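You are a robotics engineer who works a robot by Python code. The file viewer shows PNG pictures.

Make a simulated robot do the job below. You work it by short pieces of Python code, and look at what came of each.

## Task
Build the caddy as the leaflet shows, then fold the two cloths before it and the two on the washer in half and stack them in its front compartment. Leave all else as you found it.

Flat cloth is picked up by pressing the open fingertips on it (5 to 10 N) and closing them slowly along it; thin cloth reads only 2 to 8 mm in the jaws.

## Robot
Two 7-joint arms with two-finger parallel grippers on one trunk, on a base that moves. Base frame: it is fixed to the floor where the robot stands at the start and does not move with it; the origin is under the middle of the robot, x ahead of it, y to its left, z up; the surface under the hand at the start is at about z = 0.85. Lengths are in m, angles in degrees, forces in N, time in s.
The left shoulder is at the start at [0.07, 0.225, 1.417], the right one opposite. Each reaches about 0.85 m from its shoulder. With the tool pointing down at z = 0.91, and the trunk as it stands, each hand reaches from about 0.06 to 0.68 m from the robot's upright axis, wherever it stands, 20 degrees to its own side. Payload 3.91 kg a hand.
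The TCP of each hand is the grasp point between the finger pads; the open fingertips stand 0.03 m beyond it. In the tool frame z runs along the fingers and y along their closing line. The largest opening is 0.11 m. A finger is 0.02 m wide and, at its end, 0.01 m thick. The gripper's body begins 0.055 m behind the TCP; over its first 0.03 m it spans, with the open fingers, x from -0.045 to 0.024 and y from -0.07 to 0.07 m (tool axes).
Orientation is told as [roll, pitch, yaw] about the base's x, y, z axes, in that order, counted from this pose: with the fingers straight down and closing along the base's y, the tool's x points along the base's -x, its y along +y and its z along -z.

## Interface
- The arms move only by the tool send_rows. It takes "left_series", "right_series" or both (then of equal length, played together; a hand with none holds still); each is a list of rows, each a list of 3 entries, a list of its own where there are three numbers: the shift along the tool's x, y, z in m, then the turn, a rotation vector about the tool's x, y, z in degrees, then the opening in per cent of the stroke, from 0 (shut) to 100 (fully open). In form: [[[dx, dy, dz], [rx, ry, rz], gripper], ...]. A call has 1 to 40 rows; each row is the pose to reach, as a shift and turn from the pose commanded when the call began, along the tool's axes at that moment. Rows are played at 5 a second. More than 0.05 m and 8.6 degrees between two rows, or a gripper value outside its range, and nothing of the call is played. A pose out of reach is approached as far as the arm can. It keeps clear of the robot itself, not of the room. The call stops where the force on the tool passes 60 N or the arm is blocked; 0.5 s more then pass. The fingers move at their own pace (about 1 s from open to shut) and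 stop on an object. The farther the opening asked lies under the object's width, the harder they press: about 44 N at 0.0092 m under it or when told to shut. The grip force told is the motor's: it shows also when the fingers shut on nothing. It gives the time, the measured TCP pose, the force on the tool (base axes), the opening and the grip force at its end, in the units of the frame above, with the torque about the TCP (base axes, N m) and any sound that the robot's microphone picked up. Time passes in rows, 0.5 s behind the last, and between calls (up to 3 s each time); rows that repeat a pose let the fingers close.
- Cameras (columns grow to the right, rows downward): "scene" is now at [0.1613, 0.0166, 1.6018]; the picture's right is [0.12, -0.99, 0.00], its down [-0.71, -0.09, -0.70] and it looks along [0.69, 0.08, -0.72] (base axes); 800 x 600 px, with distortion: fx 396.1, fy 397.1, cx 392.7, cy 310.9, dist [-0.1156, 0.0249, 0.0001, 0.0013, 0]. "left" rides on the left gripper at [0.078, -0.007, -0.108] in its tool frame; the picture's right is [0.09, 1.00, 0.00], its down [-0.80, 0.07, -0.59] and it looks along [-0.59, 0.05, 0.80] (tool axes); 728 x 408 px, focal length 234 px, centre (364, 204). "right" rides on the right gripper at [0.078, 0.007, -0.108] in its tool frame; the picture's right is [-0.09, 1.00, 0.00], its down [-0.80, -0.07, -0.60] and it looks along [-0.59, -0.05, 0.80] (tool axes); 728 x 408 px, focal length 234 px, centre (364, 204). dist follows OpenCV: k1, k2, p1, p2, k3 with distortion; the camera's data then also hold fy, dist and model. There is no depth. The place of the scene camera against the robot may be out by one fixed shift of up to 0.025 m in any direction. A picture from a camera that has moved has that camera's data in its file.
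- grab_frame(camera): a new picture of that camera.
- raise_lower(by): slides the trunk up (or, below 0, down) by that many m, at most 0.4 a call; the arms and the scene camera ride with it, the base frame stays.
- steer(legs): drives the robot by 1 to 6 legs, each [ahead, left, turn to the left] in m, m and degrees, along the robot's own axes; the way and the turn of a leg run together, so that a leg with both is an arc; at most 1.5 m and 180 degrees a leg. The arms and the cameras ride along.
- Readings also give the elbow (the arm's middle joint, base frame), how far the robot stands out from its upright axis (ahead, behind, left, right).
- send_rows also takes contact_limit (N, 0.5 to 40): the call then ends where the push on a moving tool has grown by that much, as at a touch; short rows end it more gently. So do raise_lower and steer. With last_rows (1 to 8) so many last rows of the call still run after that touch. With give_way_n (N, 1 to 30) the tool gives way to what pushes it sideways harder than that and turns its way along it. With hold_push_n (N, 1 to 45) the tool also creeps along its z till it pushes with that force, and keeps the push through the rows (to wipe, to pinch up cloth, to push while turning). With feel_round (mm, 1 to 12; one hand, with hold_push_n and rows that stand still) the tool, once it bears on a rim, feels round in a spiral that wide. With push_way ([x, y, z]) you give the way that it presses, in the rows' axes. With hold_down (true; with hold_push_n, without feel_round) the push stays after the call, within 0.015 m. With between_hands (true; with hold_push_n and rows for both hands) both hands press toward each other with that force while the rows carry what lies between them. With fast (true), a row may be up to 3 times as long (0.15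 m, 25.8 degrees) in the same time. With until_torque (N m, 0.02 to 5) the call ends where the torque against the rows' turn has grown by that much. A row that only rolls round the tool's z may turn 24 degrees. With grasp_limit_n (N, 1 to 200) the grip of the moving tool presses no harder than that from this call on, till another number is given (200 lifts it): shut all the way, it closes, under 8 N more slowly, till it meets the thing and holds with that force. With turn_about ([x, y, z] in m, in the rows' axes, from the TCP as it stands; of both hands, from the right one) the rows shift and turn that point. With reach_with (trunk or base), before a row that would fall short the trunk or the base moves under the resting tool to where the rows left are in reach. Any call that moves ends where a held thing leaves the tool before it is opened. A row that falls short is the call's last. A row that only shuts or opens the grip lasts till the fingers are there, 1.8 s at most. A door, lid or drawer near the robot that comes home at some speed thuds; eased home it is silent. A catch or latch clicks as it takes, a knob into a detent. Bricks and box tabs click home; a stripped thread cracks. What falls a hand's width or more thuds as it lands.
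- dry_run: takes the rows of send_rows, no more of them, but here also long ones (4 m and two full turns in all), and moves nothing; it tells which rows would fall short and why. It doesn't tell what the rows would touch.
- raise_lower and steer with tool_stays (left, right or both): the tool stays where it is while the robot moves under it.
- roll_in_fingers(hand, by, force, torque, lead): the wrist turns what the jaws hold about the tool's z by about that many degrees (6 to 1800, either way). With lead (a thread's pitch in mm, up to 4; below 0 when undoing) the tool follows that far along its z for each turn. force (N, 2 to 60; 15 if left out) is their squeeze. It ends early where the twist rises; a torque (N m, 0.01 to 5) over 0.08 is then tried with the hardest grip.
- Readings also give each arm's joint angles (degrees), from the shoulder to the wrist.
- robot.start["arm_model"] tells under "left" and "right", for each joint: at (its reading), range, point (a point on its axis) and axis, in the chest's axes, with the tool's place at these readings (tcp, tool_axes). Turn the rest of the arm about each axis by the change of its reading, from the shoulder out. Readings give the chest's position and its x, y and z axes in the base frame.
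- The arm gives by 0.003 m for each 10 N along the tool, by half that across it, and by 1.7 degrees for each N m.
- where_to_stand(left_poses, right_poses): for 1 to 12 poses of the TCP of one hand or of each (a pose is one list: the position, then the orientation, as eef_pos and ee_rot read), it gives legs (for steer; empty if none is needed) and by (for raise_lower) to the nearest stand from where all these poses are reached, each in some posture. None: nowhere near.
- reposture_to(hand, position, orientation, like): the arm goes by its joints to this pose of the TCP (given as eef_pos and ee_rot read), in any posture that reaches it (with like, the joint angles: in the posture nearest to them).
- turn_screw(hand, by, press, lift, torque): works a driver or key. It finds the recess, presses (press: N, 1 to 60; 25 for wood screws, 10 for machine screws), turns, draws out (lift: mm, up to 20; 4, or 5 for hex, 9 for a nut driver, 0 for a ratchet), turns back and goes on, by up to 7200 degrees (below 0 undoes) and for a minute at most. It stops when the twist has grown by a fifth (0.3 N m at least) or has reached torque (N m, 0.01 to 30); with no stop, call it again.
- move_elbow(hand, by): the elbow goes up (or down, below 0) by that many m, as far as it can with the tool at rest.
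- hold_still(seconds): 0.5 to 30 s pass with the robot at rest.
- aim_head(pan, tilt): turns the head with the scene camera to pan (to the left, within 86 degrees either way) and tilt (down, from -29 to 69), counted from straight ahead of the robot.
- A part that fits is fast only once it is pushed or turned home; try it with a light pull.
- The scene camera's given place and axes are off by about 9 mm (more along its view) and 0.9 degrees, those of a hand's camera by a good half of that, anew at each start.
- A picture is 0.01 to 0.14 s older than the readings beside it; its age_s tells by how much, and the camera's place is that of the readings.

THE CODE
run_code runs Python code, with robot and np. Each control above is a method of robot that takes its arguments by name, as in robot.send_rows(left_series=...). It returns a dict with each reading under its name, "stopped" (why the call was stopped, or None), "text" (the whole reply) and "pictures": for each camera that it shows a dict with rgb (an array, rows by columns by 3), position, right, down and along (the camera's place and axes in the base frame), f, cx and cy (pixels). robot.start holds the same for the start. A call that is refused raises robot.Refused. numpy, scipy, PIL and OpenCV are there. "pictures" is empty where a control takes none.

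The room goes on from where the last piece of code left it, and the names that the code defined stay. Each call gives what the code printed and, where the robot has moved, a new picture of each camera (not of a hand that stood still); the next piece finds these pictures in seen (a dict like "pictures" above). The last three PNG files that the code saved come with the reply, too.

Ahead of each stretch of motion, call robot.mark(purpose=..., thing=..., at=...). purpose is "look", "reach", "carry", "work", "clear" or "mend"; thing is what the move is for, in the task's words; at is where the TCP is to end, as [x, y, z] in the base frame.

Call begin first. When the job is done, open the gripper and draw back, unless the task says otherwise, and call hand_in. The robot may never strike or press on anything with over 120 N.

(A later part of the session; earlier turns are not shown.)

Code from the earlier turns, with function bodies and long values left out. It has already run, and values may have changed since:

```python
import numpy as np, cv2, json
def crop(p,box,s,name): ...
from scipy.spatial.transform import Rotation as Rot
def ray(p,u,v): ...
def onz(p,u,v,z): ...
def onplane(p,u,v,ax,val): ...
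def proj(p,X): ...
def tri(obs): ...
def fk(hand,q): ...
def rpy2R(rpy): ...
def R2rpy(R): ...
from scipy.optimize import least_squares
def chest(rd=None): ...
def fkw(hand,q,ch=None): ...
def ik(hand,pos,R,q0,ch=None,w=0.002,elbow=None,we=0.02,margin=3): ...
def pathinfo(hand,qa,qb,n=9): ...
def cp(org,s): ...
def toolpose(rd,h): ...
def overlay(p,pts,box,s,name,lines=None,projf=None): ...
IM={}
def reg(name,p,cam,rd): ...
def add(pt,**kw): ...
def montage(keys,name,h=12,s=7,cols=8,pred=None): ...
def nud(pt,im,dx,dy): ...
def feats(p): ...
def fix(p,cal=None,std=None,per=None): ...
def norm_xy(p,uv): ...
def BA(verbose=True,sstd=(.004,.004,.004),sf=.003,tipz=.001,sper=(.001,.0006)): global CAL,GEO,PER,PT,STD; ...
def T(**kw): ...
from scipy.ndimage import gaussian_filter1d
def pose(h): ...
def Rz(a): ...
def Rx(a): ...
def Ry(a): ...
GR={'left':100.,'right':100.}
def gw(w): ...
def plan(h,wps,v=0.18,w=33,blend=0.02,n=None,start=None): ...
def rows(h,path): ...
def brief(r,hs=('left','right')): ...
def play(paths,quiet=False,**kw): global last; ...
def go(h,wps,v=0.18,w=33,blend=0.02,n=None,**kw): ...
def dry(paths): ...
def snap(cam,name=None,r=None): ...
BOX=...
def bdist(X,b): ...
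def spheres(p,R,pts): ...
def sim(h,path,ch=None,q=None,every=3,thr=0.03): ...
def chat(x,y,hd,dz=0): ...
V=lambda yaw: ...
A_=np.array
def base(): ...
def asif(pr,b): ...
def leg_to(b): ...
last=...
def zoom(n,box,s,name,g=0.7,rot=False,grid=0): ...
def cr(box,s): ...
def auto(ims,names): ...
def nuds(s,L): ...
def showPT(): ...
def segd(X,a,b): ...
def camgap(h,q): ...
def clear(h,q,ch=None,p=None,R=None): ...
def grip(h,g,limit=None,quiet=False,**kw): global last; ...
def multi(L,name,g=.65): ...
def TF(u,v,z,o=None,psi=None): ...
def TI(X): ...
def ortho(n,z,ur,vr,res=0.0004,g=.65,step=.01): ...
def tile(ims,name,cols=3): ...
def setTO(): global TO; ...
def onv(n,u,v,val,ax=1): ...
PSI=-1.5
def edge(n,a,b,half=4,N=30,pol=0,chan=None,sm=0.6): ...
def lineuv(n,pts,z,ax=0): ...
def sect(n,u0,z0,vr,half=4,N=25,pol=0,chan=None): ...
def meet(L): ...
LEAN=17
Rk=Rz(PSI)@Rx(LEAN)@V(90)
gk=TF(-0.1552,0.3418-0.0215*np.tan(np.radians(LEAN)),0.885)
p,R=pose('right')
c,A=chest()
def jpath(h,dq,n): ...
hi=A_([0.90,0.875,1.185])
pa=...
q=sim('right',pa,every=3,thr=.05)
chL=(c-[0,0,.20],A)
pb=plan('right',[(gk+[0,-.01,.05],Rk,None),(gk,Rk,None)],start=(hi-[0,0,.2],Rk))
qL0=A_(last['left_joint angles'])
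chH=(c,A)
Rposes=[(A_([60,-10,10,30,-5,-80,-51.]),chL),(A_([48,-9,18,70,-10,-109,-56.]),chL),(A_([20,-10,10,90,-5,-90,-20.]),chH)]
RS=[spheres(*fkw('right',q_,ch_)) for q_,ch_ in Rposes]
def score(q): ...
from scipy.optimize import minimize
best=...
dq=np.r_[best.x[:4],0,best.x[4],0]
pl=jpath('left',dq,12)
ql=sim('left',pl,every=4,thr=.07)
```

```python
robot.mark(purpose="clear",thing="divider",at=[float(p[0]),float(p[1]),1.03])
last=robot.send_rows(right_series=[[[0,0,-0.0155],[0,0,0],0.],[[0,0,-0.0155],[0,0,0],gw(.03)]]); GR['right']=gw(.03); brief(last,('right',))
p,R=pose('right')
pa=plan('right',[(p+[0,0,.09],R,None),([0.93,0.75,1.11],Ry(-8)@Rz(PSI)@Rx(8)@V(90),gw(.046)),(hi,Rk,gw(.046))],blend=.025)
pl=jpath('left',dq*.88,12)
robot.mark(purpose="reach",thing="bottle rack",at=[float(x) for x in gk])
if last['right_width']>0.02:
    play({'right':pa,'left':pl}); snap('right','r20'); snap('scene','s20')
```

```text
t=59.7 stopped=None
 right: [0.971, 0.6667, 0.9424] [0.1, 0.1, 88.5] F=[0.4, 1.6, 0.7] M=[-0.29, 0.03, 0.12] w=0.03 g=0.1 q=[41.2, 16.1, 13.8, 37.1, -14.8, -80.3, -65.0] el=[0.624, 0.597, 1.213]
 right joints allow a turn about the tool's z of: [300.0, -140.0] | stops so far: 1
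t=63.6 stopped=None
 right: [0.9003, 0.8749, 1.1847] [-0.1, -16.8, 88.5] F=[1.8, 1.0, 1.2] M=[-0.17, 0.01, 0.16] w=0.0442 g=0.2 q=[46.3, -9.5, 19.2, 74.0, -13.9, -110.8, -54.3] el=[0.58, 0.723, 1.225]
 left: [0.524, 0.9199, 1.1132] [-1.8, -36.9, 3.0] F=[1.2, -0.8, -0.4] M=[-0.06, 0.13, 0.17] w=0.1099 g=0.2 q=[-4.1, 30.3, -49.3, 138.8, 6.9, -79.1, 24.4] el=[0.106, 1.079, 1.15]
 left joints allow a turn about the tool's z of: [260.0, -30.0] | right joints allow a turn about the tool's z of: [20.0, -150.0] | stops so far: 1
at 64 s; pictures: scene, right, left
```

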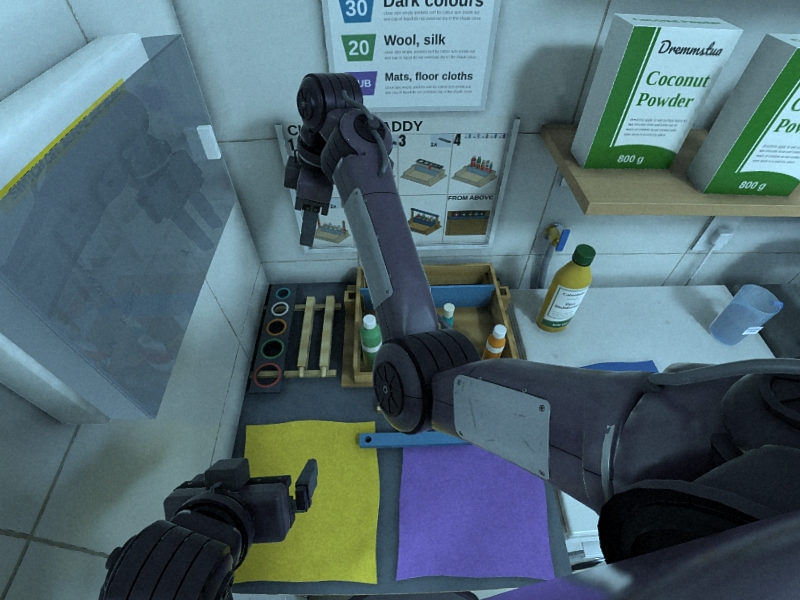

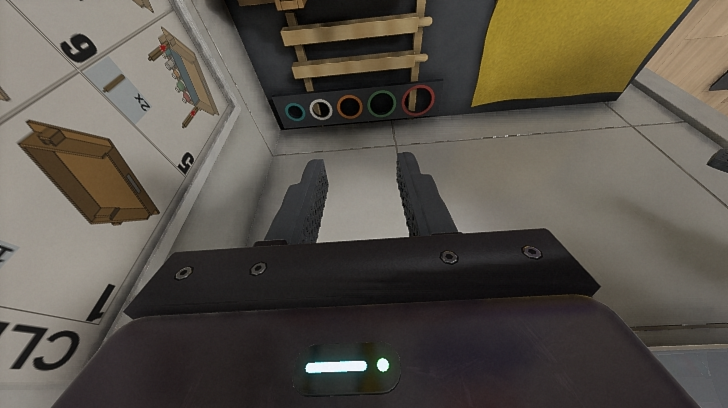

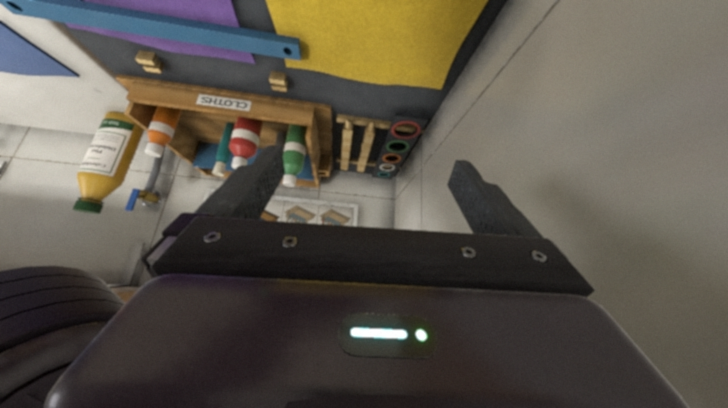

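```python
robot.mark(purpose="reach",thing="bottle rack",at=[0.90,0.875,0.985])
last=robot.raise_lower(by=-0.2); brief(last); print(last['chest position']); snap('right','r21'); snap('scene','s21'); snap('left','l21')
zoom('r20',(10,110,170,235),8,'a.png',g=.6)
```

```text
t=66.6 stopped=None
 left: [0.5241, 0.9196, 0.9138] [-1.8, -36.9, 3.1] F=[1.1, -0.5, -0.3] M=[-0.03, 0.12, 0.1] w=0.1099 g=0.1 q=[-4.1, 30.1, -49.0, 138.7, 6.2, -79.0, 24.8] el=[0.107, 1.079, 0.95]
 right: [0.8993, 0.8748, 0.9857] [-0.2, -16.8, 88.5] F=[1.4, 1.4, 0.3] M=[-0.26, 0.09, 0.34] w=0.0442 g=0.0 q=[46.1, -9.3, 18.5, 74.1, -12.0, -110.7, -55.6] el=[0.58, 0.721, 1.025]
 stops so far: 1
[0.2345, 0.7344, 1.2172]
at 67 s; pictures: scene, right, left, a.png
```

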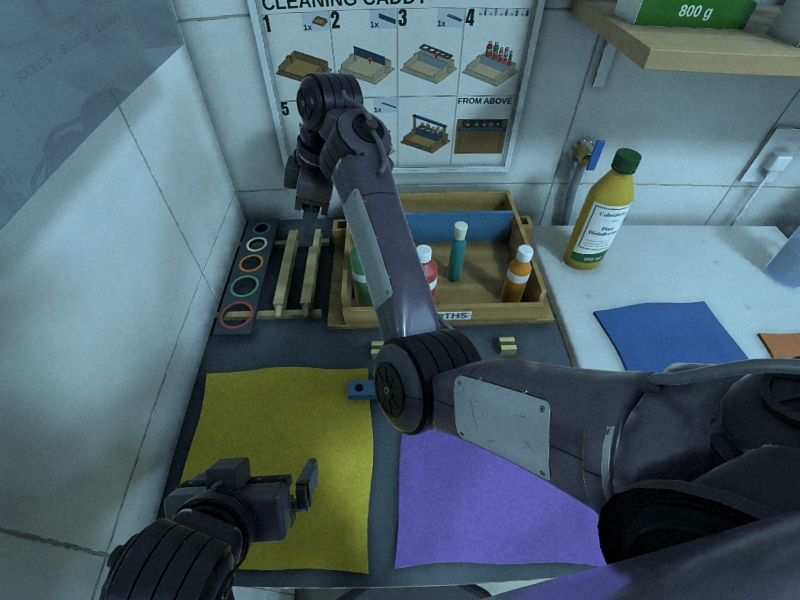

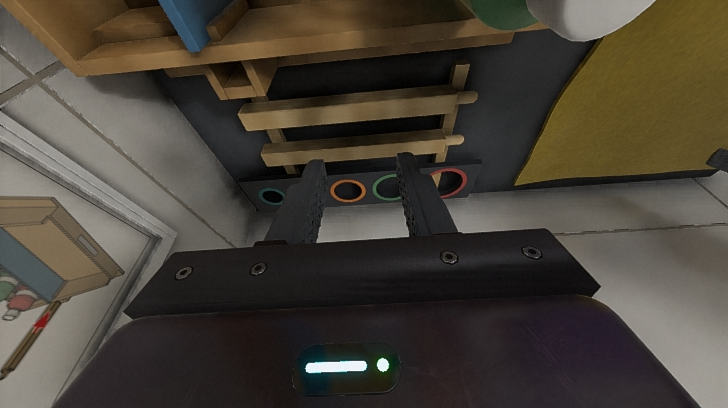

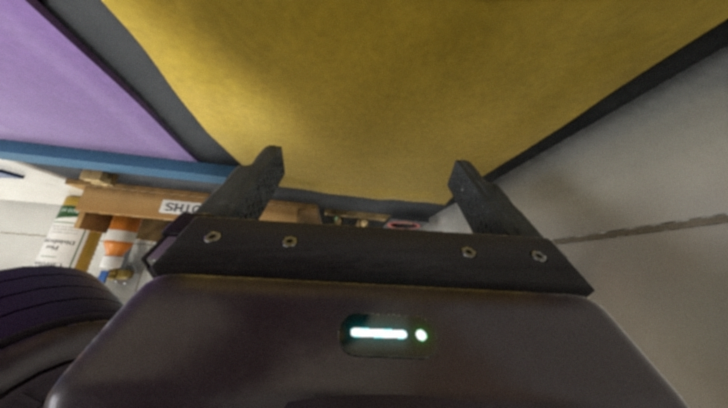

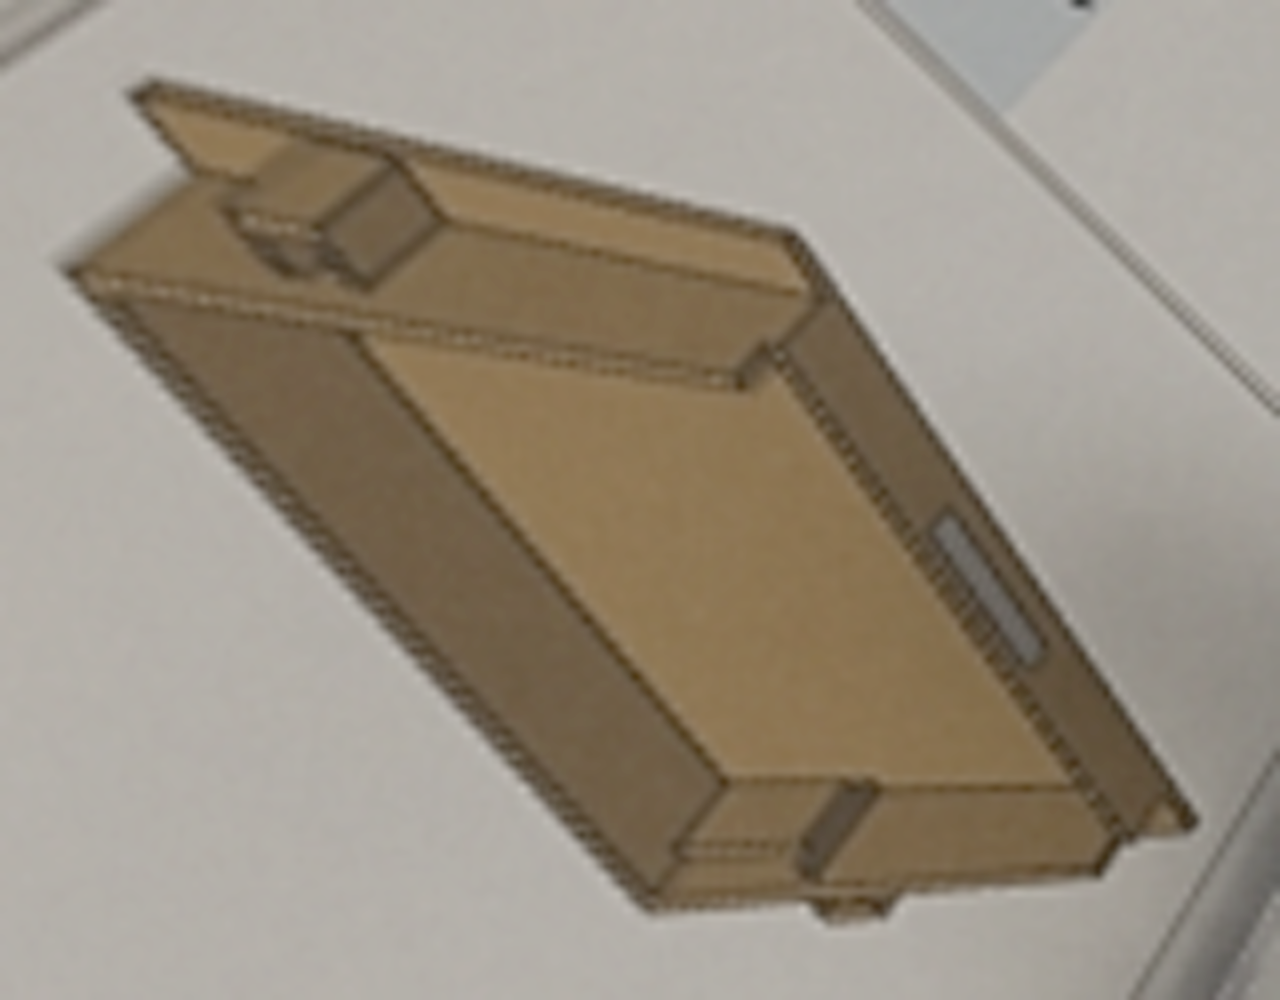

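```python
multi([('r21',(60,0,300,130),6)],'a.png',g=.55)
tile([ortho(n,.865,(-.31,.04),(.18,.40),.00045,g=.55,step=.02) for n in('r20','r21','s21')],'b.png',3)
def ring(n,c0,rad,z,chan,N=48,half=2.5,arc=(0,360),pol=-1):
    """fit a circle's centre (tray frame) to the outer edge of a ring"""
    from scipy.ndimage import map_coordinates
    f=fix(IM[n]); g=cv2.GaussianBlur(f['rgb'].astype(np.float32)@A_(chan,np.float32),(0,0),.6); P=[]
    rr=rad+np.linspace(-1,1,61)*half*.001
    for a in np.radians(np.linspace(*arc,N,endpoint=False)):
        X=A_([TF(c0[0]+r_*np.cos(a),c0[1]+r_*np.sin(a),z) for r_ in rr]); uv=proj(f,X)
        d=np.gradient(map_coordinates(g,[uv[:,1],uv[:,0]],order=3,mode='nearest')); d=d*pol if pol else np.abs(d); i=np.argmax(d)
        if 0<i<60: P.append([c0[0]+rr[i]*np.cos(a),c0[1]+rr[i]*np.sin(a)])
    P=A_(P); s=least_squares(lambda x:np.linalg.norm(P-x[:2],axis=1)-x[2],[c0[0],c0[1],rad],loss='cauchy',f_scale=.0004)
    return s.x.round(4),len(P),round(float(np.median(np.abs(s.fun))),4)
for n in('r8','r20','r21','s13','s21'): print(n,ring(n,(-.1275,.342),.0238,.865,[1,0,-.3],half=4),ring(n,(-.1855,.342),.0265,.865,[0,1,0],half=4))
```

```text
r8 (array([-0.127 ,  0.3422,  0.0232]), 48, 0.0001) (array([-0.1852,  0.3422,  0.0261]), 48, 0.0001)
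r20 (array([-0.128 ,  0.343 ,  0.0231]), 48, 0.0001) (array([-0.1861,  0.3427,  0.0259]), 48, 0.0001)
r21 (array([-0.1282,  0.3435,  0.0231]), 48, 0.0001) (array([-0.1865,  0.3432,  0.0261]), 43, 0.0002)
s13 (array([-0.128 ,  0.3412,  0.0235]), 48, 0.0002) (array([-0.1858,  0.3409,  0.0262]), 47, 0.0002)
s21 (array([-0.1268,  0.341 ,  0.0233]), 48, 0.0003) (array([-0.1849,  0.3409,  0.0261]), 48, 0.0002)
at 67 s; pictures: a.png, b.png
```

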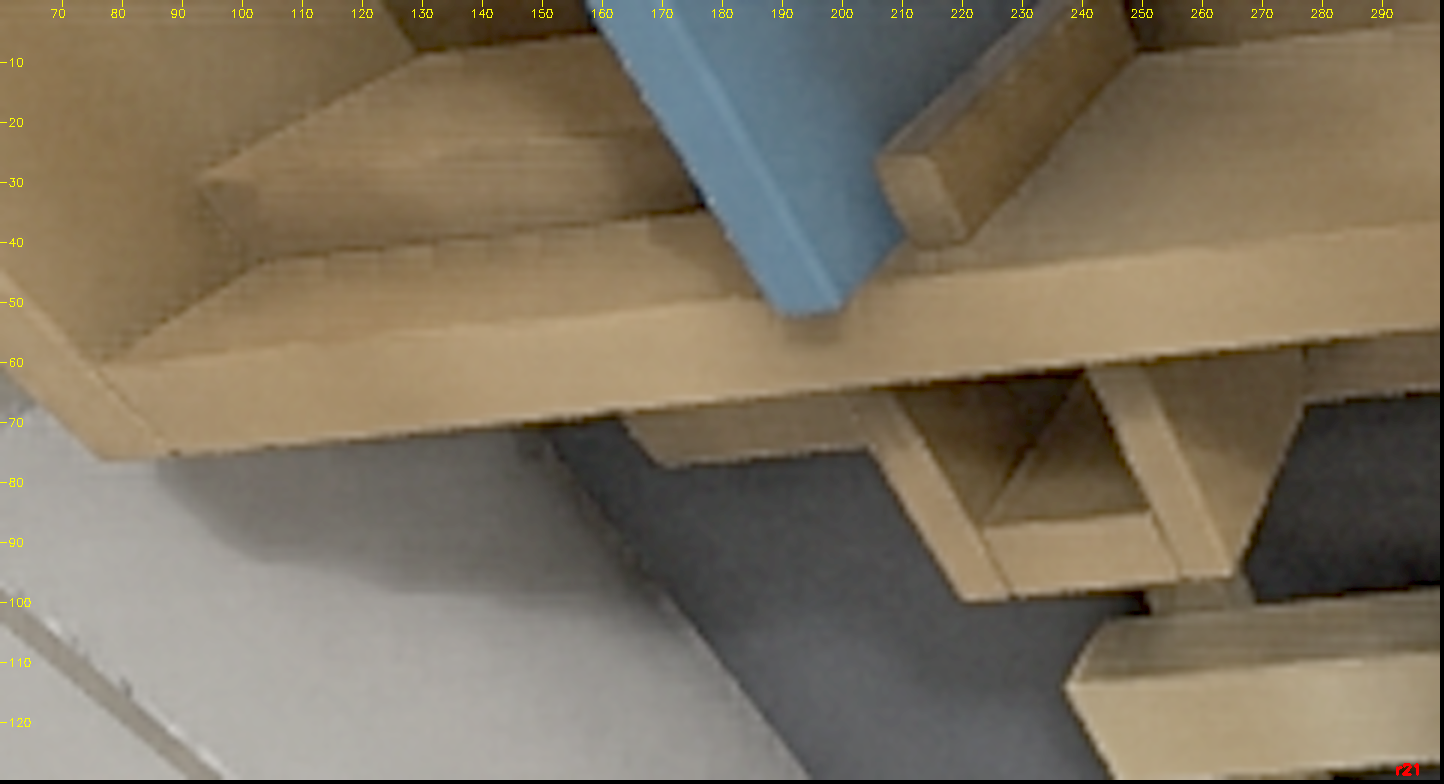

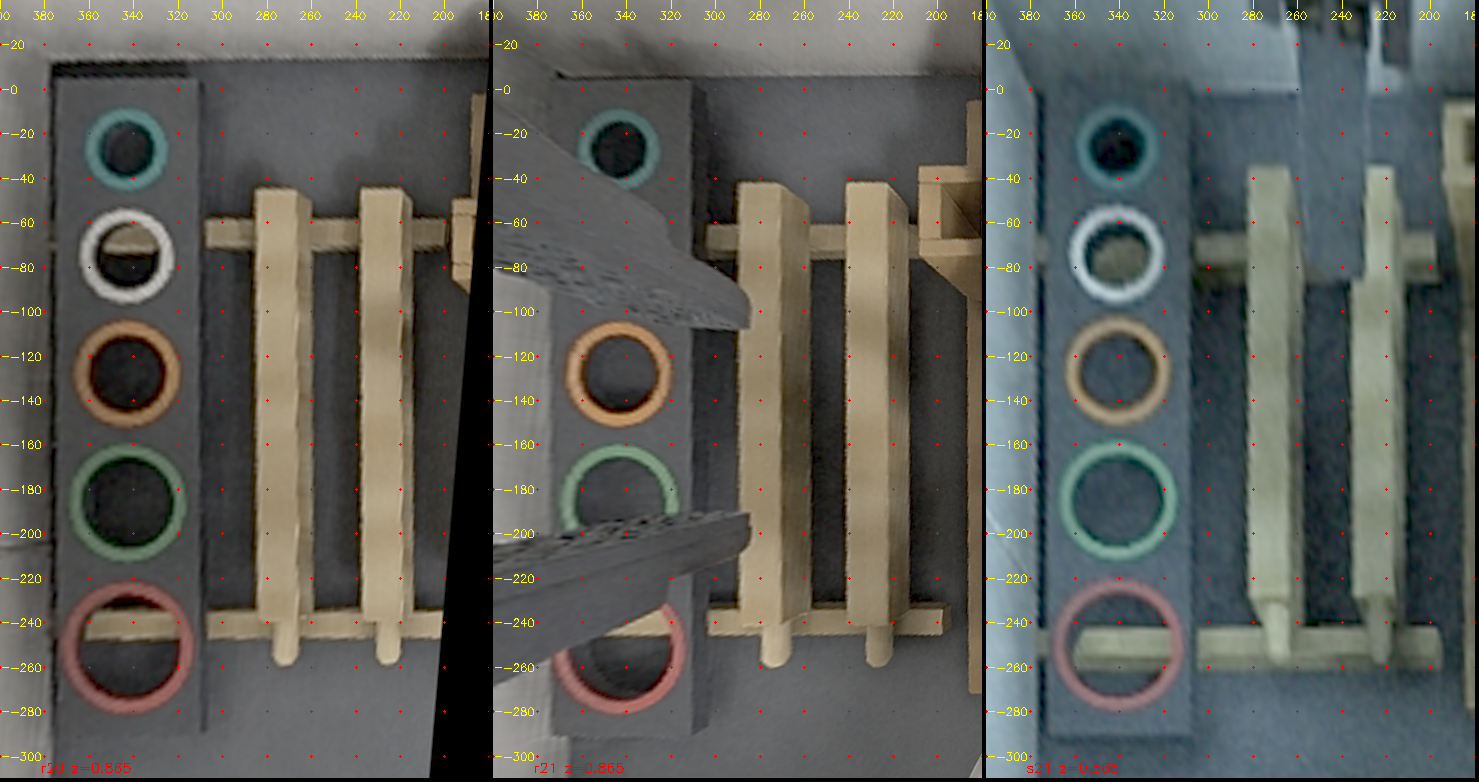

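```python
gk=TF(-0.1557,0.3425-0.0215*np.tan(np.radians(LEAN)),0.8855)
pb=plan('right',[(gk+[0,-.035,.075],Rk,gw(.046)),(gk+[0,-.002,.022],Rk,gw(.046))],v=.14,blend=.015); dry({'right':pb})
robot.mark(purpose="reach",thing="bottle rack",at=[float(x) for x in gk])
play({'right':pb}); n=snap('right','r22'); snap('scene','s22'); print(TI(pose('right')[0]),TI(gk))
print(ring(n,(-.1275,.342),.0232,.866,[1,0,-.3],half=4),ring(n,(-.1855,.342),.026,.866,[0,1,0],half=4),ring(n,(-.251,.342),.029,.866,[1,0,-.3],half=4))
```

```text
every row is in reach
t=68.6 stopped=None
 right: [0.9016, 1.0043, 0.907] [0.0, -17.0, 88.6] F=[0.6, 0.7, -0.4] M=[-0.03, 0.01, 0.19] w=0.0442 g=0.0 q=[56.0, -10.7, 9.3, 41.0, -7.5, -86.7, -48.9] el=[0.599, 0.745, 1.068]
 right joints allow a turn about the tool's z of: [280.0, -160.0] | stops so far: 1
[-0.1552  0.3349  0.907 ] [-0.1557  0.3359  0.8855]
(array([-0.1285,  0.3423,  0.0228]), 46, 0.0001) (array([-0.1861,  0.3421,  0.0257]), 47, 0.0001) (array([-0.2507,  0.342 ,  0.0288]), 48, 0.0001)
at 69 s; pictures: scene, right
```

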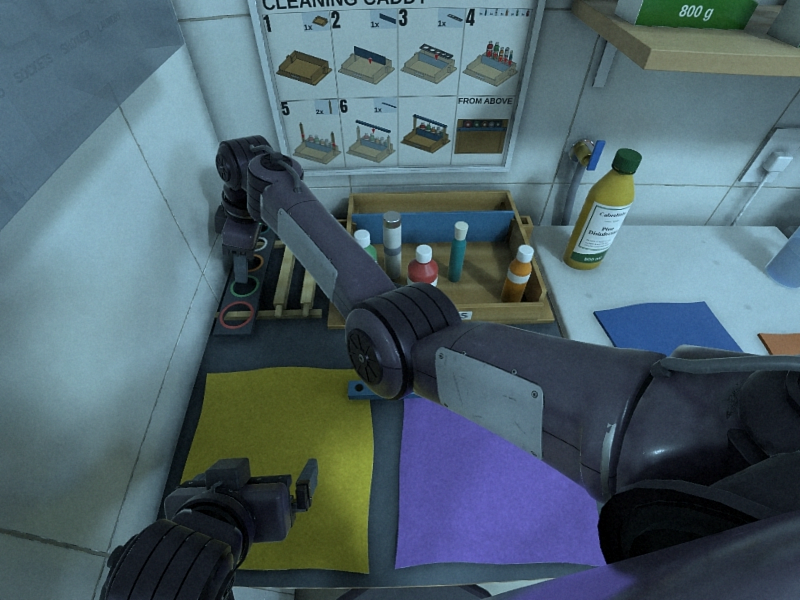

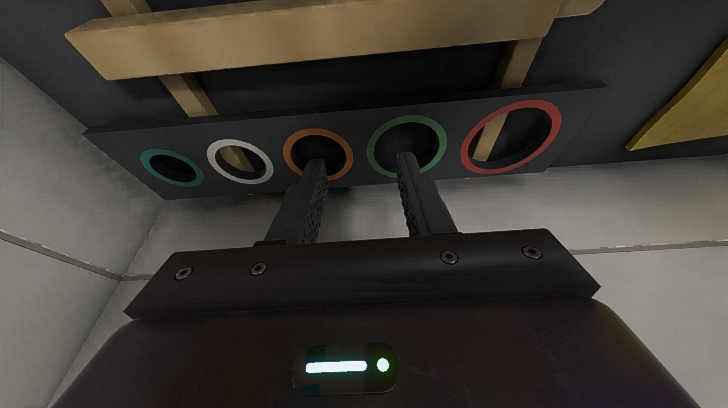

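```python
gk=TF(-0.156,0.3428-0.0215*np.tan(np.radians(LEAN)),0.8848)
r=go('right',[(gk,Rk,gw(.0442))],n=5,blend=.001,contact_limit=6); print(TI(pose('right')[0]))
if pose('right')[0][2]<0.889:
    grip('right',0,limit=35)
n=snap('right','r23'); snap('scene','s23')
```

```text
t=70.0 stopped=None
 right: [0.9006, 1.0055, 0.8846] [0.0, -17.1, 88.6] F=[0.3, 1.2, 0.4] M=[-0.12, -0.08, 0.33] w=0.0442 g=0.0 q=[55.6, -10.3, 9.1, 38.0, -7.5, -83.4, -49.1] el=[0.6, 0.743, 1.067]
 right joints allow a turn about the tool's z of: [270.0, -160.0] | stops so far: 1
[-0.1562  0.3361  0.8846]
t=71.6 stopped=None
 right: [0.9007, 1.0051, 0.8846] [0.1, -16.9, 88.6] F=[2.2, 0.9, 0.4] M=[0.01, 0.11, 0.31] w=0.0172 g=30.5 q=[55.7, -10.3, 9.1, 37.8, -7.5, -83.5, -49.1] el=[0.6, 0.743, 1.067]
 right joints allow a turn about the tool's z of: [270.0, -160.0] | stops so far: 1
at 72 s; pictures: scene, right
```

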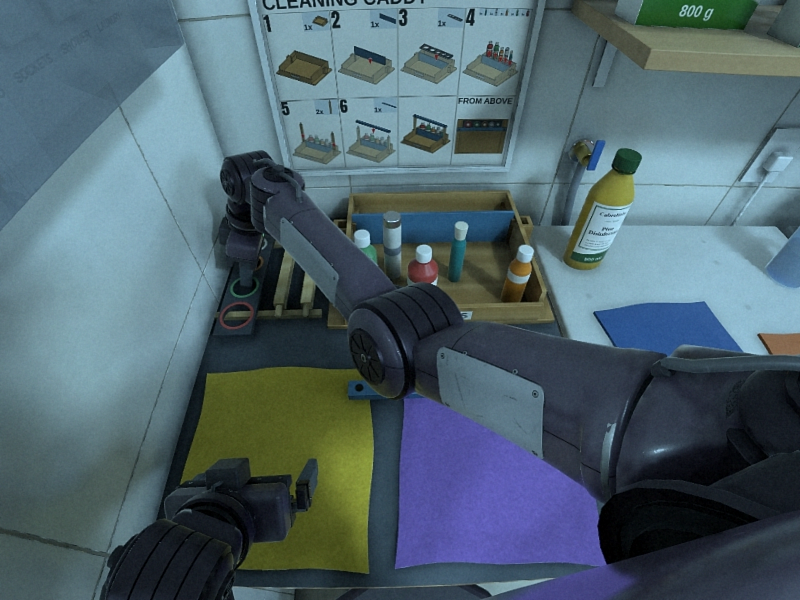

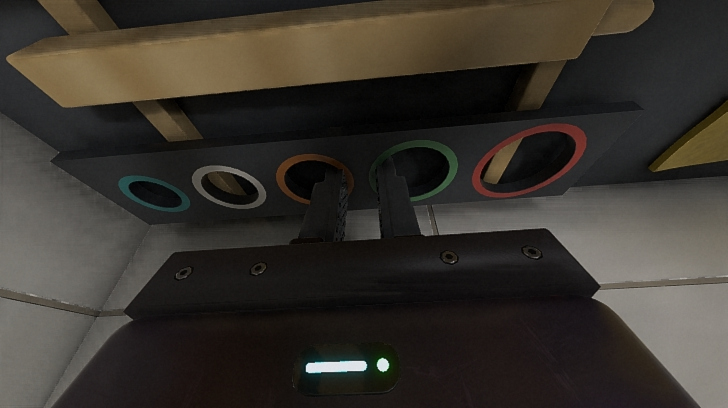

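```python
pg,Rg=pose('right'); print(TI(pg))
print(ring('r23',(-.251,.342),.029,.8645,[1,0,-.3],half=4),ring('r23',(-.0745,.342),.021,.8645,[1,1,1],half=4),ring('r23',(-.0265,.342),.018,.8645,[0,1,1],half=4))
RKc=Rg.T@(TF(-0.1443,0.3422,0.8645)-pg); RKR=Rg.T@Rz(PSI)   # rack top centre and axes in the tool frame
def rackcorners(p,R): return A_([p+R@(RKc+RKR@[a*.1475,b*.0325,-.006]) for a in(-1,1) for b in(-1,1)])
p1=plan('right',[(pg+[-.004,-.003,.035],Rk,None),(TF(-0.18,0.25,0.965),Rk,None)],v=.13,blend=.012)
q=sim('right',p1,every=2,thr=.04); dry({'right':p1})
Rp=Rz(PSI)@Ry(-LEAN)@V(0)
tgt=TF(-0.0408,-0.0004,0.9)-Rp@RKc; print(TI(tgt))
st=(p1[-1][0]+[0,0,.2],Rk)
p2=plan('right',[(TF(-0.175,0.15,1.11),Rz(-14)@Rk,None),(TF(-0.16,0.06,1.06),Rz(-55)@Rk,None),(TF(-0.085,0.0,1.045),Rp,None),(tgt+[0,0,.075],Rp,None),(tgt+[0,0,.045],Rp,None)],start=st,blend=.02)
sim('right',[st]+p2,chH,q,every=2,thr=.035)
for p_,R_,_ in p2[::2]:
    C=A_([TI(x) for x in rackcorners(p_,R_)]); print(C[:,0].max().round(3),C[:,1].max().round(3),C[:,2].min().round(3),end=' | ')
```

```text
[-0.1561  0.3357  0.8846]
(array([-0.2539,  0.344 ,  0.0294]), 43, 0.0001) (array([-0.0754,  0.3445,  0.0207]), 48, 0.0001) (array([-0.0269,  0.3446,  0.0182]), 48, 0.0001)
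0 [0.9   1.005 0.89 ] [ 57. -10.   9.  36.  -7. -83. -49.] el [0.6  0.74 1.07]  {'lwall': 0.025, 'tray': 0.036}
2 [0.893 0.987 0.928] [ 53. -11.   9.  50.  -8. -93. -49.] el [0.59 0.74 1.05]  {'bottles': 0.033, 'cam': 0.038}
4 [0.881 0.943 0.952] [  46.  -12.   12.   66.  -10. -102.  -50.] el [0.57 0.73 1.03]  {'bottles': 0.021, 'cam': 0.031}
6 [0.875 0.92  0.965] [  44.  -12.   13.   72.  -11. -106.  -51.] el [0.57 0.73 1.02]  {'bottles': 0.032, 'cam': 0.028}
every row is in reach
[-0.0473  0.0115  0.9201]
0 [0.875 0.92  1.165] [  45.  -12.   13.   70.  -11. -106.  -51.] el [0.56 0.73 1.22]  {'fuse': 0.007, 'cam': 0.029}
2 [0.875 0.893 1.15 ] [  41.  -11.   15.   75.  -11. -105.  -51.] el [0.56 0.72 1.21]  {'fuse': 0.034, 'cam': 0.028}
4 [0.877 0.833 1.117] [  33.   -9.   18.   82.  -10. -104.  -49.] el [0.54 0.69 1.18]  {'cam': 0.028}
6 [0.88  0.797 1.097] [  28.   -6.   18.   86.   -6. -101.  -43.] el [0.52 0.67 1.16]  {'cam': 0.025}
8 [0.884 0.769 1.082] [ 24.  -4.  17.  89.  -1. -98. -36.] el [0.51 0.65 1.15]  {'cam': 0.022}
10 [0.888 0.74  1.066] [ 21.  -1.  15.  90.   4. -95. -28.] el [0.51 0.63 1.14]  {'cam': 0.021}
12 [0.907 0.715 1.057] [ 21.   3.  14.  87.  10. -92. -20.] el [0.52 0.61 1.14]  {'cam': 0.023}
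14 [0.934 0.692 1.051] [ 24.   7.  12.  81.  16. -89. -12.] el [0.54 0.6  1.15]  {'cam': 0.028}
16 [0.962 0.672 1.042] [ 28.  10.  11.  73.  20. -86.  -5.] el [0.56 0.6  1.17]  {'cam': 0.032}
18 [0.997 0.677 0.993] [ 36.   9.  13.  54.  18. -74.  -3.] el [0.59 0.62 1.19]  {'bwall': 0.03}
20 [1.001 0.678 0.965] [ 38.   9.  14.  47.  16. -68.  -2.] el [0.6  0.62 1.2 ]  {'bwall': 0.026, 'bottles': 0.032}
-0.02 0.286 1.136 | -0.014 0.251 1.107 | -0.01 0.221 1.079 | -0.012 0.216 1.063 | -0.022 0.207 1.047 | -0.035 0.192 1.033 | -0.037 0.176 1.027 | -0.042 0.153 1.022 | -0.029 0.141 0.996 | -0.008 0.147 0.944 |
at 72 s; pictures: scene
```

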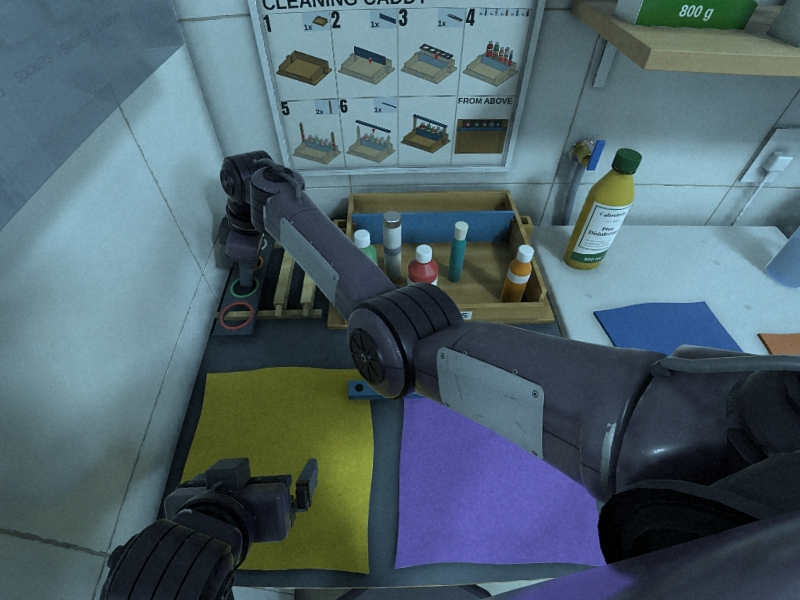

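```python
p1=plan('right',[(pg+[-.004,-.003,.04],Rk,None),(TF(-0.182,0.222,0.977),Rk,None)],v=.13,blend=.012)
q=sim('right',p1,every=20,thr=.04); dry({'right':p1}); sim('right',[(p1[-1][0]+[0,0,.2],Rk)],chH,q,thr=.05)
robot.mark(purpose="carry",thing="bottle rack",at=[float(x) for x in tgt])
r=play({'right':p1}); snap('right','r24'); snap('scene','s24')
if not r['stopped'] and r['right_width']>0.012:
    last=robot.raise_lower(by=0.2); brief(last); snap('right','r25'); snap('scene','s25')
```

```text
0 [0.9   1.005 0.889] [ 57. -10.   9.  36.  -7. -83. -49.] el [0.6  0.74 1.07]  {'lwall': 0.024, 'tray': 0.035}
8 [0.872 0.892 0.977] [  42.  -12.   16.   78.  -12. -110.  -53.] el [0.56 0.73 1.01]  {'cam': 0.027}
every row is in reach
0 [0.872 0.892 1.177] [  43.  -12.   16.   76.  -12. -110.  -53.] el [0.56 0.72 1.22]  {'fuse': 0.034, 'cam': 0.027}
t=73.7 stopped=None
 right: [0.8713, 0.8912, 0.9766] [0.3, -17.4, 88.5] F=[0.5, 0.0, -0.8] M=[0.13, 0.21, 0.17] w=0.0172 g=30.0 q=[42.1, -12.6, 17.0, 79.0, -13.3, -111.1, -52.7] el=[0.557, 0.729, 1.012]
 right joints allow a turn about the tool's z of: [20.0, -150.0] | stops so far: 1
t=76.7 stopped=None
 left: [0.524, 0.9201, 1.1123] [-1.8, -36.8, 3.1] F=[1.1, -1.0, -0.1] M=[0.07, 0.17, 0.04] w=0.1099 g=0.1 q=[-4.3, 30.1, -49.2, 138.7, 7.4, -79.0, 23.7] el=[0.106, 1.078, 1.149]
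 right: [0.8721, 0.8918, 1.1755] [0.3, -17.3, 88.4] F=[0.6, -0.2, -1.6] M=[-0.09, 0.03, 0.16] w=0.0172 g=30.3 q=[42.0, -12.3, 16.3, 79.0, -11.6, -111.1, -53.9] el=[0.558, 0.727, 1.21]
 stops so far: 1
at 77 s; pictures: scene, right, left
```

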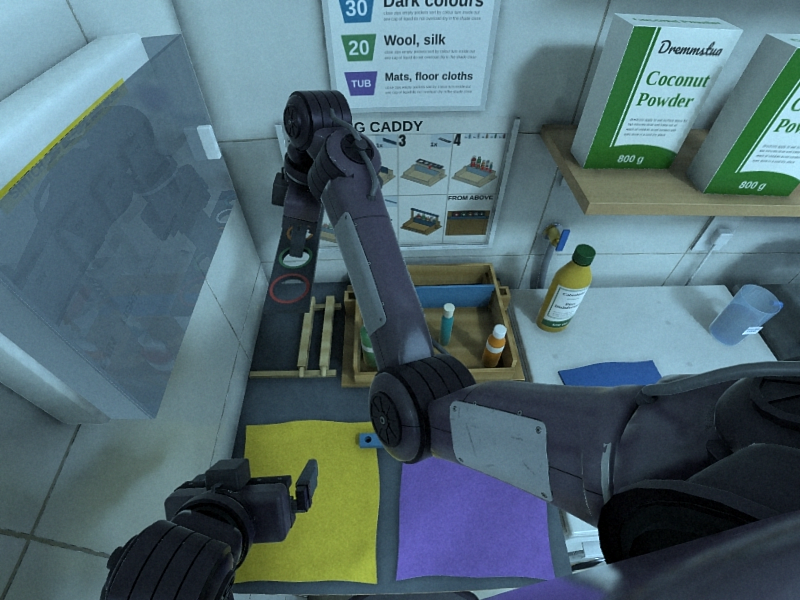

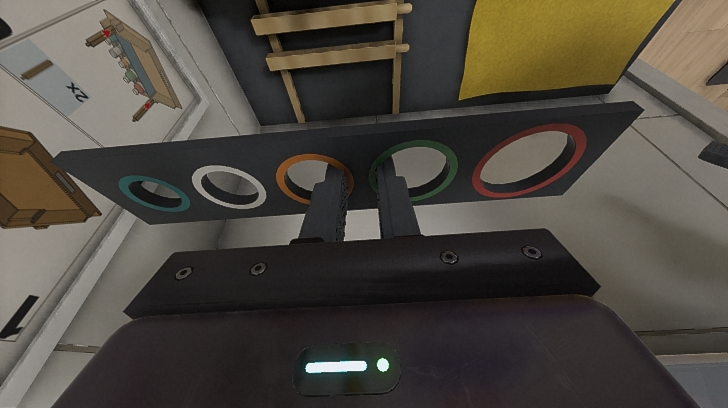

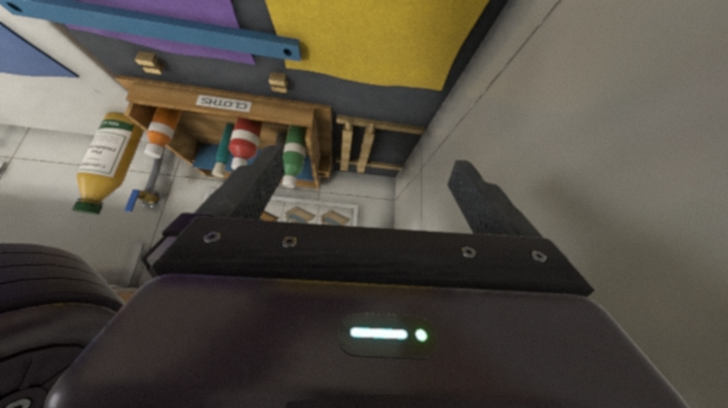

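```python
from scipy.ndimage import map_coordinates
RG={'red':(-.2507,.029,[1,0,-.3]),'green':(-.186,.026,[0,1,0]),'orange':(-.128,.0231,[1,0,-.3]),'white':(-.0748,.0207,[1,1,1]),'teal':(-.0268,.018,[0,1,1])}
for n in('r8','r20','r22'): print(n,[ring(n,(u,.342),r_,.8648,ch_,half=3)[0] for u,r_,ch_ in RG.values()])
def rackfit(n,c0,R0_,half=.004,keys=None):
    """world pose of the rack (top centre c, axes R: x from red to teal) from ring edges"""
    f=fix(IM[n]); x=np.zeros(6)
    for it in range(3):
        c_=c0+x[:3];R_=Rot.from_rotvec(x[3:]).as_matrix()@R0_; obs=[]
        for k,(u,r_,chn) in RG.items():
            if keys and k not in keys: continue
            g=cv2.GaussianBlur(f['rgb'].astype(np.float32)@A_(chn,np.float32),(0,0),.6); rr=r_+np.linspace(-1,1,41)*(half if it==0 else .002)
            for a in np.linspace(0,2*np.pi,40,endpoint=False):
                uv=proj(f,c_+np.stack([u+.1443+rr*np.cos(a),rr*np.sin(a),0*rr],1)@R_.T); pr=map_coordinates(g,[uv[:,1],uv[:,0]],order=1,mode='nearest'); d=-np.gradient(gaussian_filter1d(pr,2)); i=np.argmax(d)
                if 0<i<40: obs.append((u+.1443,r_,ray(f,*uv[i])[1]))
        U=A_([o[0] for o in obs]);RR=A_([o[1] for o in obs]);D=A_([o[2] for o in obs])
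        def e(x):
            c_=c0+x[:3];R_=Rot.from_rotvec(x[3:]).as_matrix()@R0_; o=R_.T@(f['position']-c_); d=D@R_; P=o+d*(-o[2]/d[:,2:]); return np.hypot(P[:,0]-U,P[:,1])-RR
        s=least_squares(e,x,loss='cauchy',f_scale=.0003,x_scale=[.001]*3+[.01]*3); x=s.x
    return c0+x[:3],Rot.from_rotvec(x[3:]).as_matrix()@R0_,float(np.median(np.abs(s.fun)))
for n in('r8','r20','r22','r23'):
    c_,R_,e=rackfit(n,TF(-.1443,.3422,.8648),Rz(PSI)); print(n,TI(c_),Rot.from_matrix(R_).as_euler('xyz',degrees=True),round(e,5))
for n in('r24','r25'):
    t,R=IM[n]['tool']; c_,R_,e=rackfit(n,t+R@RKc,R@RKR); print(n,R.T@(c_-t),Rot.from_matrix(RKR.T@R.T@R_).as_euler('xyz',degrees=True),round(e,5))
print(RKc)
```

```text
r8 [array([-0.2503,  0.3423,  0.0292]), array([-0.1851,  0.3424,  0.0261]), array([-0.1269,  0.3423,  0.0232]), array([-0.0737,  0.3424,  0.0207]), array([-0.0255,  0.342 ,  0.0179])]
r20 [array([-0.2513,  0.3428,  0.0292]), array([-0.1861,  0.3428,  0.026 ]), array([-0.128 ,  0.3431,  0.0232]), array([-0.075 ,  0.3432,  0.0206]), array([-0.0269,  0.3433,  0.018 ])]
r22 [array([-0.2516,  0.3431,  0.0291]), array([-0.1863,  0.3432,  0.026 ]), array([-0.1282,  0.3433,  0.023 ]), array([-0.0751,  0.3433,  0.0205]), array([-0.0272,  0.3435,  0.018 ])]
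r8 [-0.1439  0.3413  0.8662] [ 0.2291  0.0632 -1.469 ] 0.00022
r20 [-0.1444  0.3425  0.8657] [ 0.1143  0.5154 -1.0727] 0.0002
r22 [-0.1446  0.3431  0.8651] [-0.3515  0.1919 -1.2591] 0.0001
r23 [-0.1458  0.3428  0.8659] [-0.3612  0.2072 -1.166 ] 0.0001
r24 [-0.0014 -0.0104  0.0199] [-0.383   0.1533  0.2698] 0.00011
r25 [-0.0015 -0.0103  0.0201] [-0.3676  0.2005  0.3344] 0.0001
[-0.0004 -0.0119  0.0211]
at 77 s; pictures: none, as the robot has not moved
```

```python
RKc=A_([-.0014,-.0104,.020]); RKR=RKR@Rot.from_euler('xyz',[-.2,.1,.15],degrees=True).as_matrix()
Rp=Rz(PSI-90)@RKR.T
tgt=TF(-0.0408,-0.0004,0.9)-Rp@RKc; print(TI(tgt),R2rpy(Rp))
p2=plan('right',[(TF(-0.177,0.15,1.10),Ry(-3)@Rz(-10)@Rk,None),(TF(-0.16,0.06,1.055),Ry(-4)@Rz(-55)@Rk,None),(TF(-0.085,0.0,1.045),Rp,None),(tgt+[0,0,.075],Rp,None),(tgt+[0,0,.045],Rp,None)],blend=.02)
sim('right',p2,every=3,thr=.03); 
for p_,R_,_ in p2[::2]:
    C=A_([TI(x) for x in rackcorners(p_,R_)]); print(C[:,0].max().round(3),C[:,1].max().round(3),C[:,2].min().round(3),end=' | ')
txt=robot.dry_run(right_series=rows('right',p2))['text']; print(txt)
if 'every row' in txt:
    robot.mark(purpose="carry",thing="bottle rack",at=[float(x) for x in tgt])
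    play({'right':p2}); snap('right','r26'); snap('scene','s26')
```

```text
[-0.048   0.01    0.9187] [ -0.0044 -17.1001  -1.5196]
0 [0.872 0.888 1.172] [  42.  -12.   16.   78.  -11. -110.  -53.] el [0.56 0.72 1.21]  {'cam': 0.027}
3 [0.875 0.823 1.104] [  29.   -9.   18.   87.  -11. -102.  -52.] el [0.53 0.69 1.17]  {}
6 [0.881 0.781 1.08 ] [ 23.  -6.  17.  91.  -5. -96. -41.] el [0.51 0.66 1.15]  {'cam': 0.028}
9 [0.888 0.741 1.061] [ 17.  -2.  15.  94.   4. -91. -29.] el [0.5  0.63 1.14]  {'cam': 0.027}
12 [0.918 0.705 1.051] [ 19.   4.  13.  88.  13. -88. -17.] el [0.52 0.61 1.14]  {'cam': 0.028}
15 [0.96  0.672 1.043] [ 26.   9.  11.  76.  21. -86.  -5.] el [0.56 0.6  1.16]  {}
18 [1.    0.677 0.969] [ 35.   9.  14.  51.  17. -70.  -2.] el [0.59 0.62 1.19]  {'bwall': 0.027}
19 [1.    0.677 0.964] [ 36.   9.  15.  50.  17. -69.  -2.] el [0.59 0.62 1.19]  {'bwall': 0.027}
-0.023 0.259 1.146 | -0.017 0.23 1.098 | -0.011 0.214 1.061 | -0.011 0.213 1.048 | -0.02 0.207 1.035 | -0.034 0.195 1.024 | -0.035 0.178 1.023 | -0.04 0.155 1.021 | -0.029 0.142 0.998 | -0.008 0.147 0.944 | every row is in reach
t=81.3 stopped=None
 right: [1.0003, 0.675, 0.9648] [-0.3, -17.2, -1.7] F=[1.0, 1.5, -0.6] M=[-0.18, -0.04, -0.04] w=0.0172 g=29.6 q=[34.6, 9.1, 14.6, 52.0, 16.0, -70.1, -1.6] el=[0.589, 0.618, 1.184]
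 right joints allow a turn about the tool's z of: [300.0, -330.0] | stops so far: 1
at 81 s; pictures: scene, right
```

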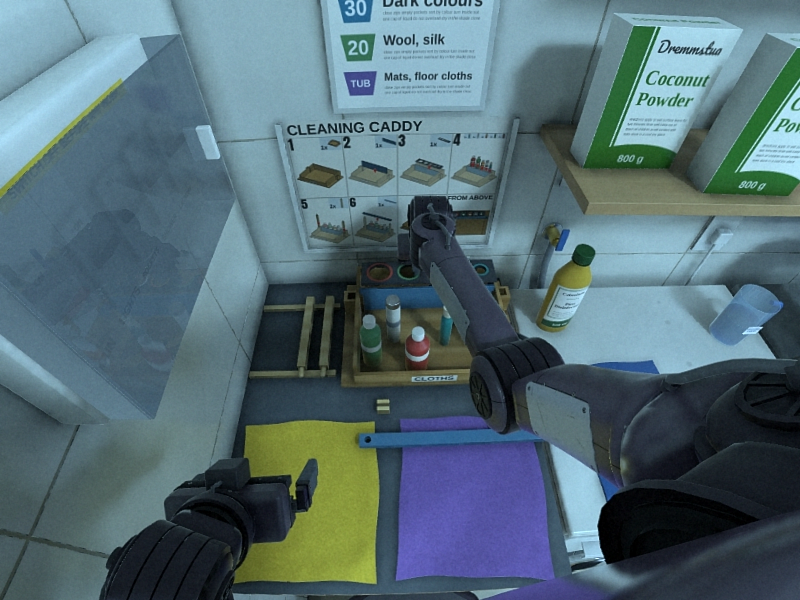

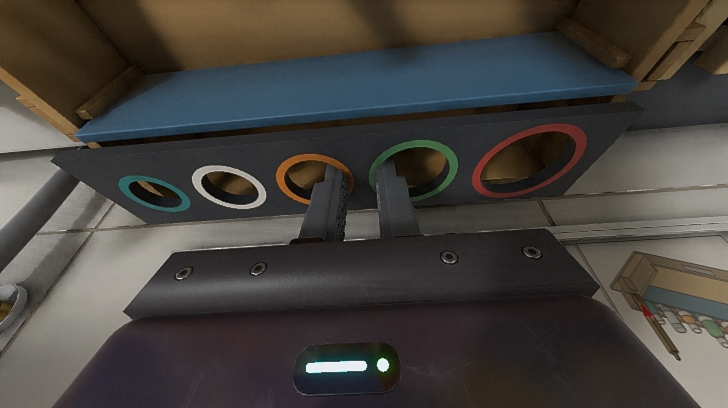

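```python
t,R=IM['r26']['tool']; c_,R_,e=rackfit('r26',t+R@RKc,R@RKR); print(TI(c_),Rot.from_matrix(Rz(90-PSI)@R_).as_euler('xyz',degrees=True),e)
for z in(.928,.931):
    print(z,'rear top edge',lineuv('r26',edge('r26',(100,134.3),(600,86),half=3,chan=[-1,0,1]),z))
tile([ortho('r26',.930,(-.11,-.05),(-.2,.2),.00028,g=.55),ortho('r26',.921,(-.13,-.05),(-.2,.2),.00028,g=.55),ortho('r26',c_[2],(-.09,.01),(-.2,.2),.00028,g=.55)],'a.png',1)
print('front wall etc'); print(meet([sect(n,-.0745,.93,vr,half=2.5,chan=[-1,0,1]) for n,vr in(('r26',(-.1,.1)),('r21',(.125,.143)),('s21',(-.1,.03)),('s20',(-.12,-.03)))]))
```

```text
[-0.0429 -0.0024  0.9463] [-0.1095 -0.2157 -0.073 ] 0.00010489759639111841
0.928 rear top edge at0 -0.0772 mid -0.0772 slope -0.01 deg rms 0.0002 range -0.136..0.132
0.931 rear top edge at0 -0.0790 mid -0.0790 slope -0.01 deg rms 0.0002 range -0.132..0.129
front wall etc
(array([-0.075 ,  0.9314]), [0.0005, 0.0009, 0.0004, 0.0008], [0.0001, 0.0, 0.0003, 0.0003])
at 81 s; pictures: a.png
```

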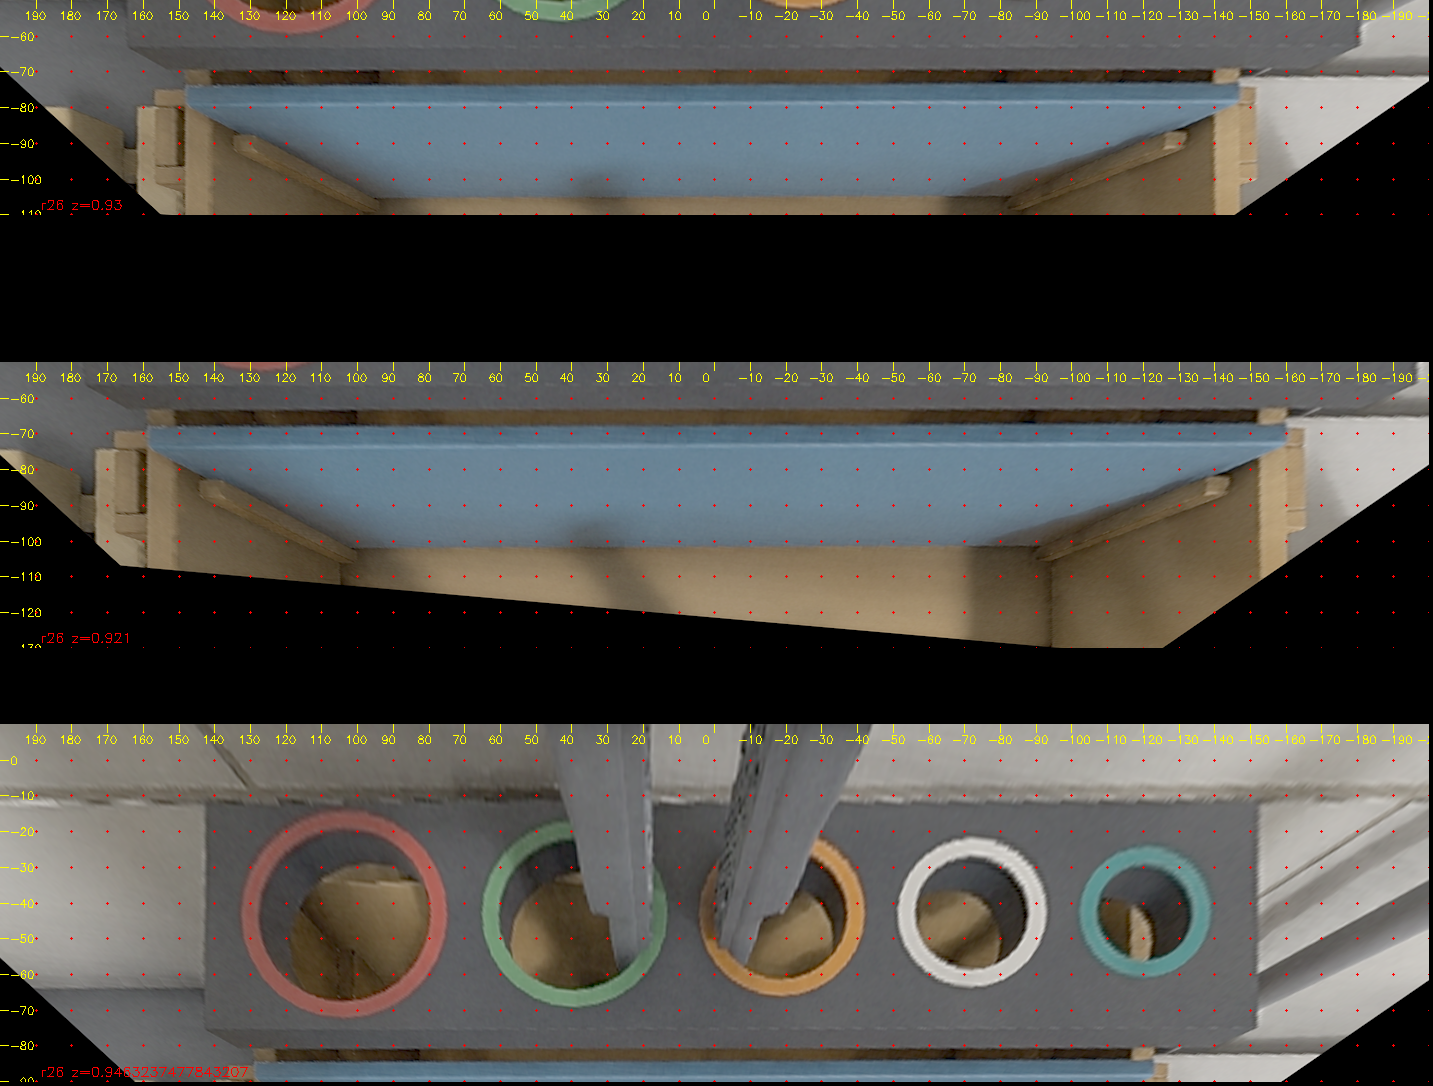

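```python
p,R=pose('right'); dlt=Rz(PSI)@[.0022,.004,0]
robot.mark(purpose="work",thing="bottle rack",at=[float(x) for x in (p+dlt)[:2]]+[0.92])
R1=Rx(.15)@R
r=go('right',[(p+dlt+[0,0,-.004],R1,None),(p+dlt+[0,0,-.056],R1,None)],n=12,blend=.001,contact_limit=6); print(TI(pose('right')[0]))
snap('right','r27'); snap('scene','s27')
t,R=IM['r27']['tool']; c_,R_,e=rackfit('r27',t+R@RKc,R@RKR); print(TI(c_),Rot.from_matrix(Rz(90-PSI)@R_).as_euler('xyz',degrees=True),e)
```

```text
t=82.9 stopped=stopped in row 5 (right hand): the force on the tool changed by as much as was asked; the commanded pose now lies on the row's line, as far along as the tool got
 right: [1.0033, 0.6792, 0.955] [0.0, -17.0, -1.8] F=[-0.2, 1.5, -1.1] M=[-0.2, -0.29, -0.09] w=0.0172 g=30.5 q=[35.9, 8.9, 14.9, 48.7, 15.4, -68.0, -1.1] el=[0.593, 0.621, 1.188]
 right joints allow a turn about the tool's z of: [300.0, -330.0] | stops so far: 1 | stopped in row 5 (right hand): the force on the tool changed by as much as was asked; the commanded pose now lies on the row's line, as far along as the tool got
[-0.045   0.0126  0.955 ]
[-0.0408  0.0018  0.9369] [-0.8718  0.1184 -0.0206] 0.00010379888665225032
at 83 s; pictures: scene, right
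```

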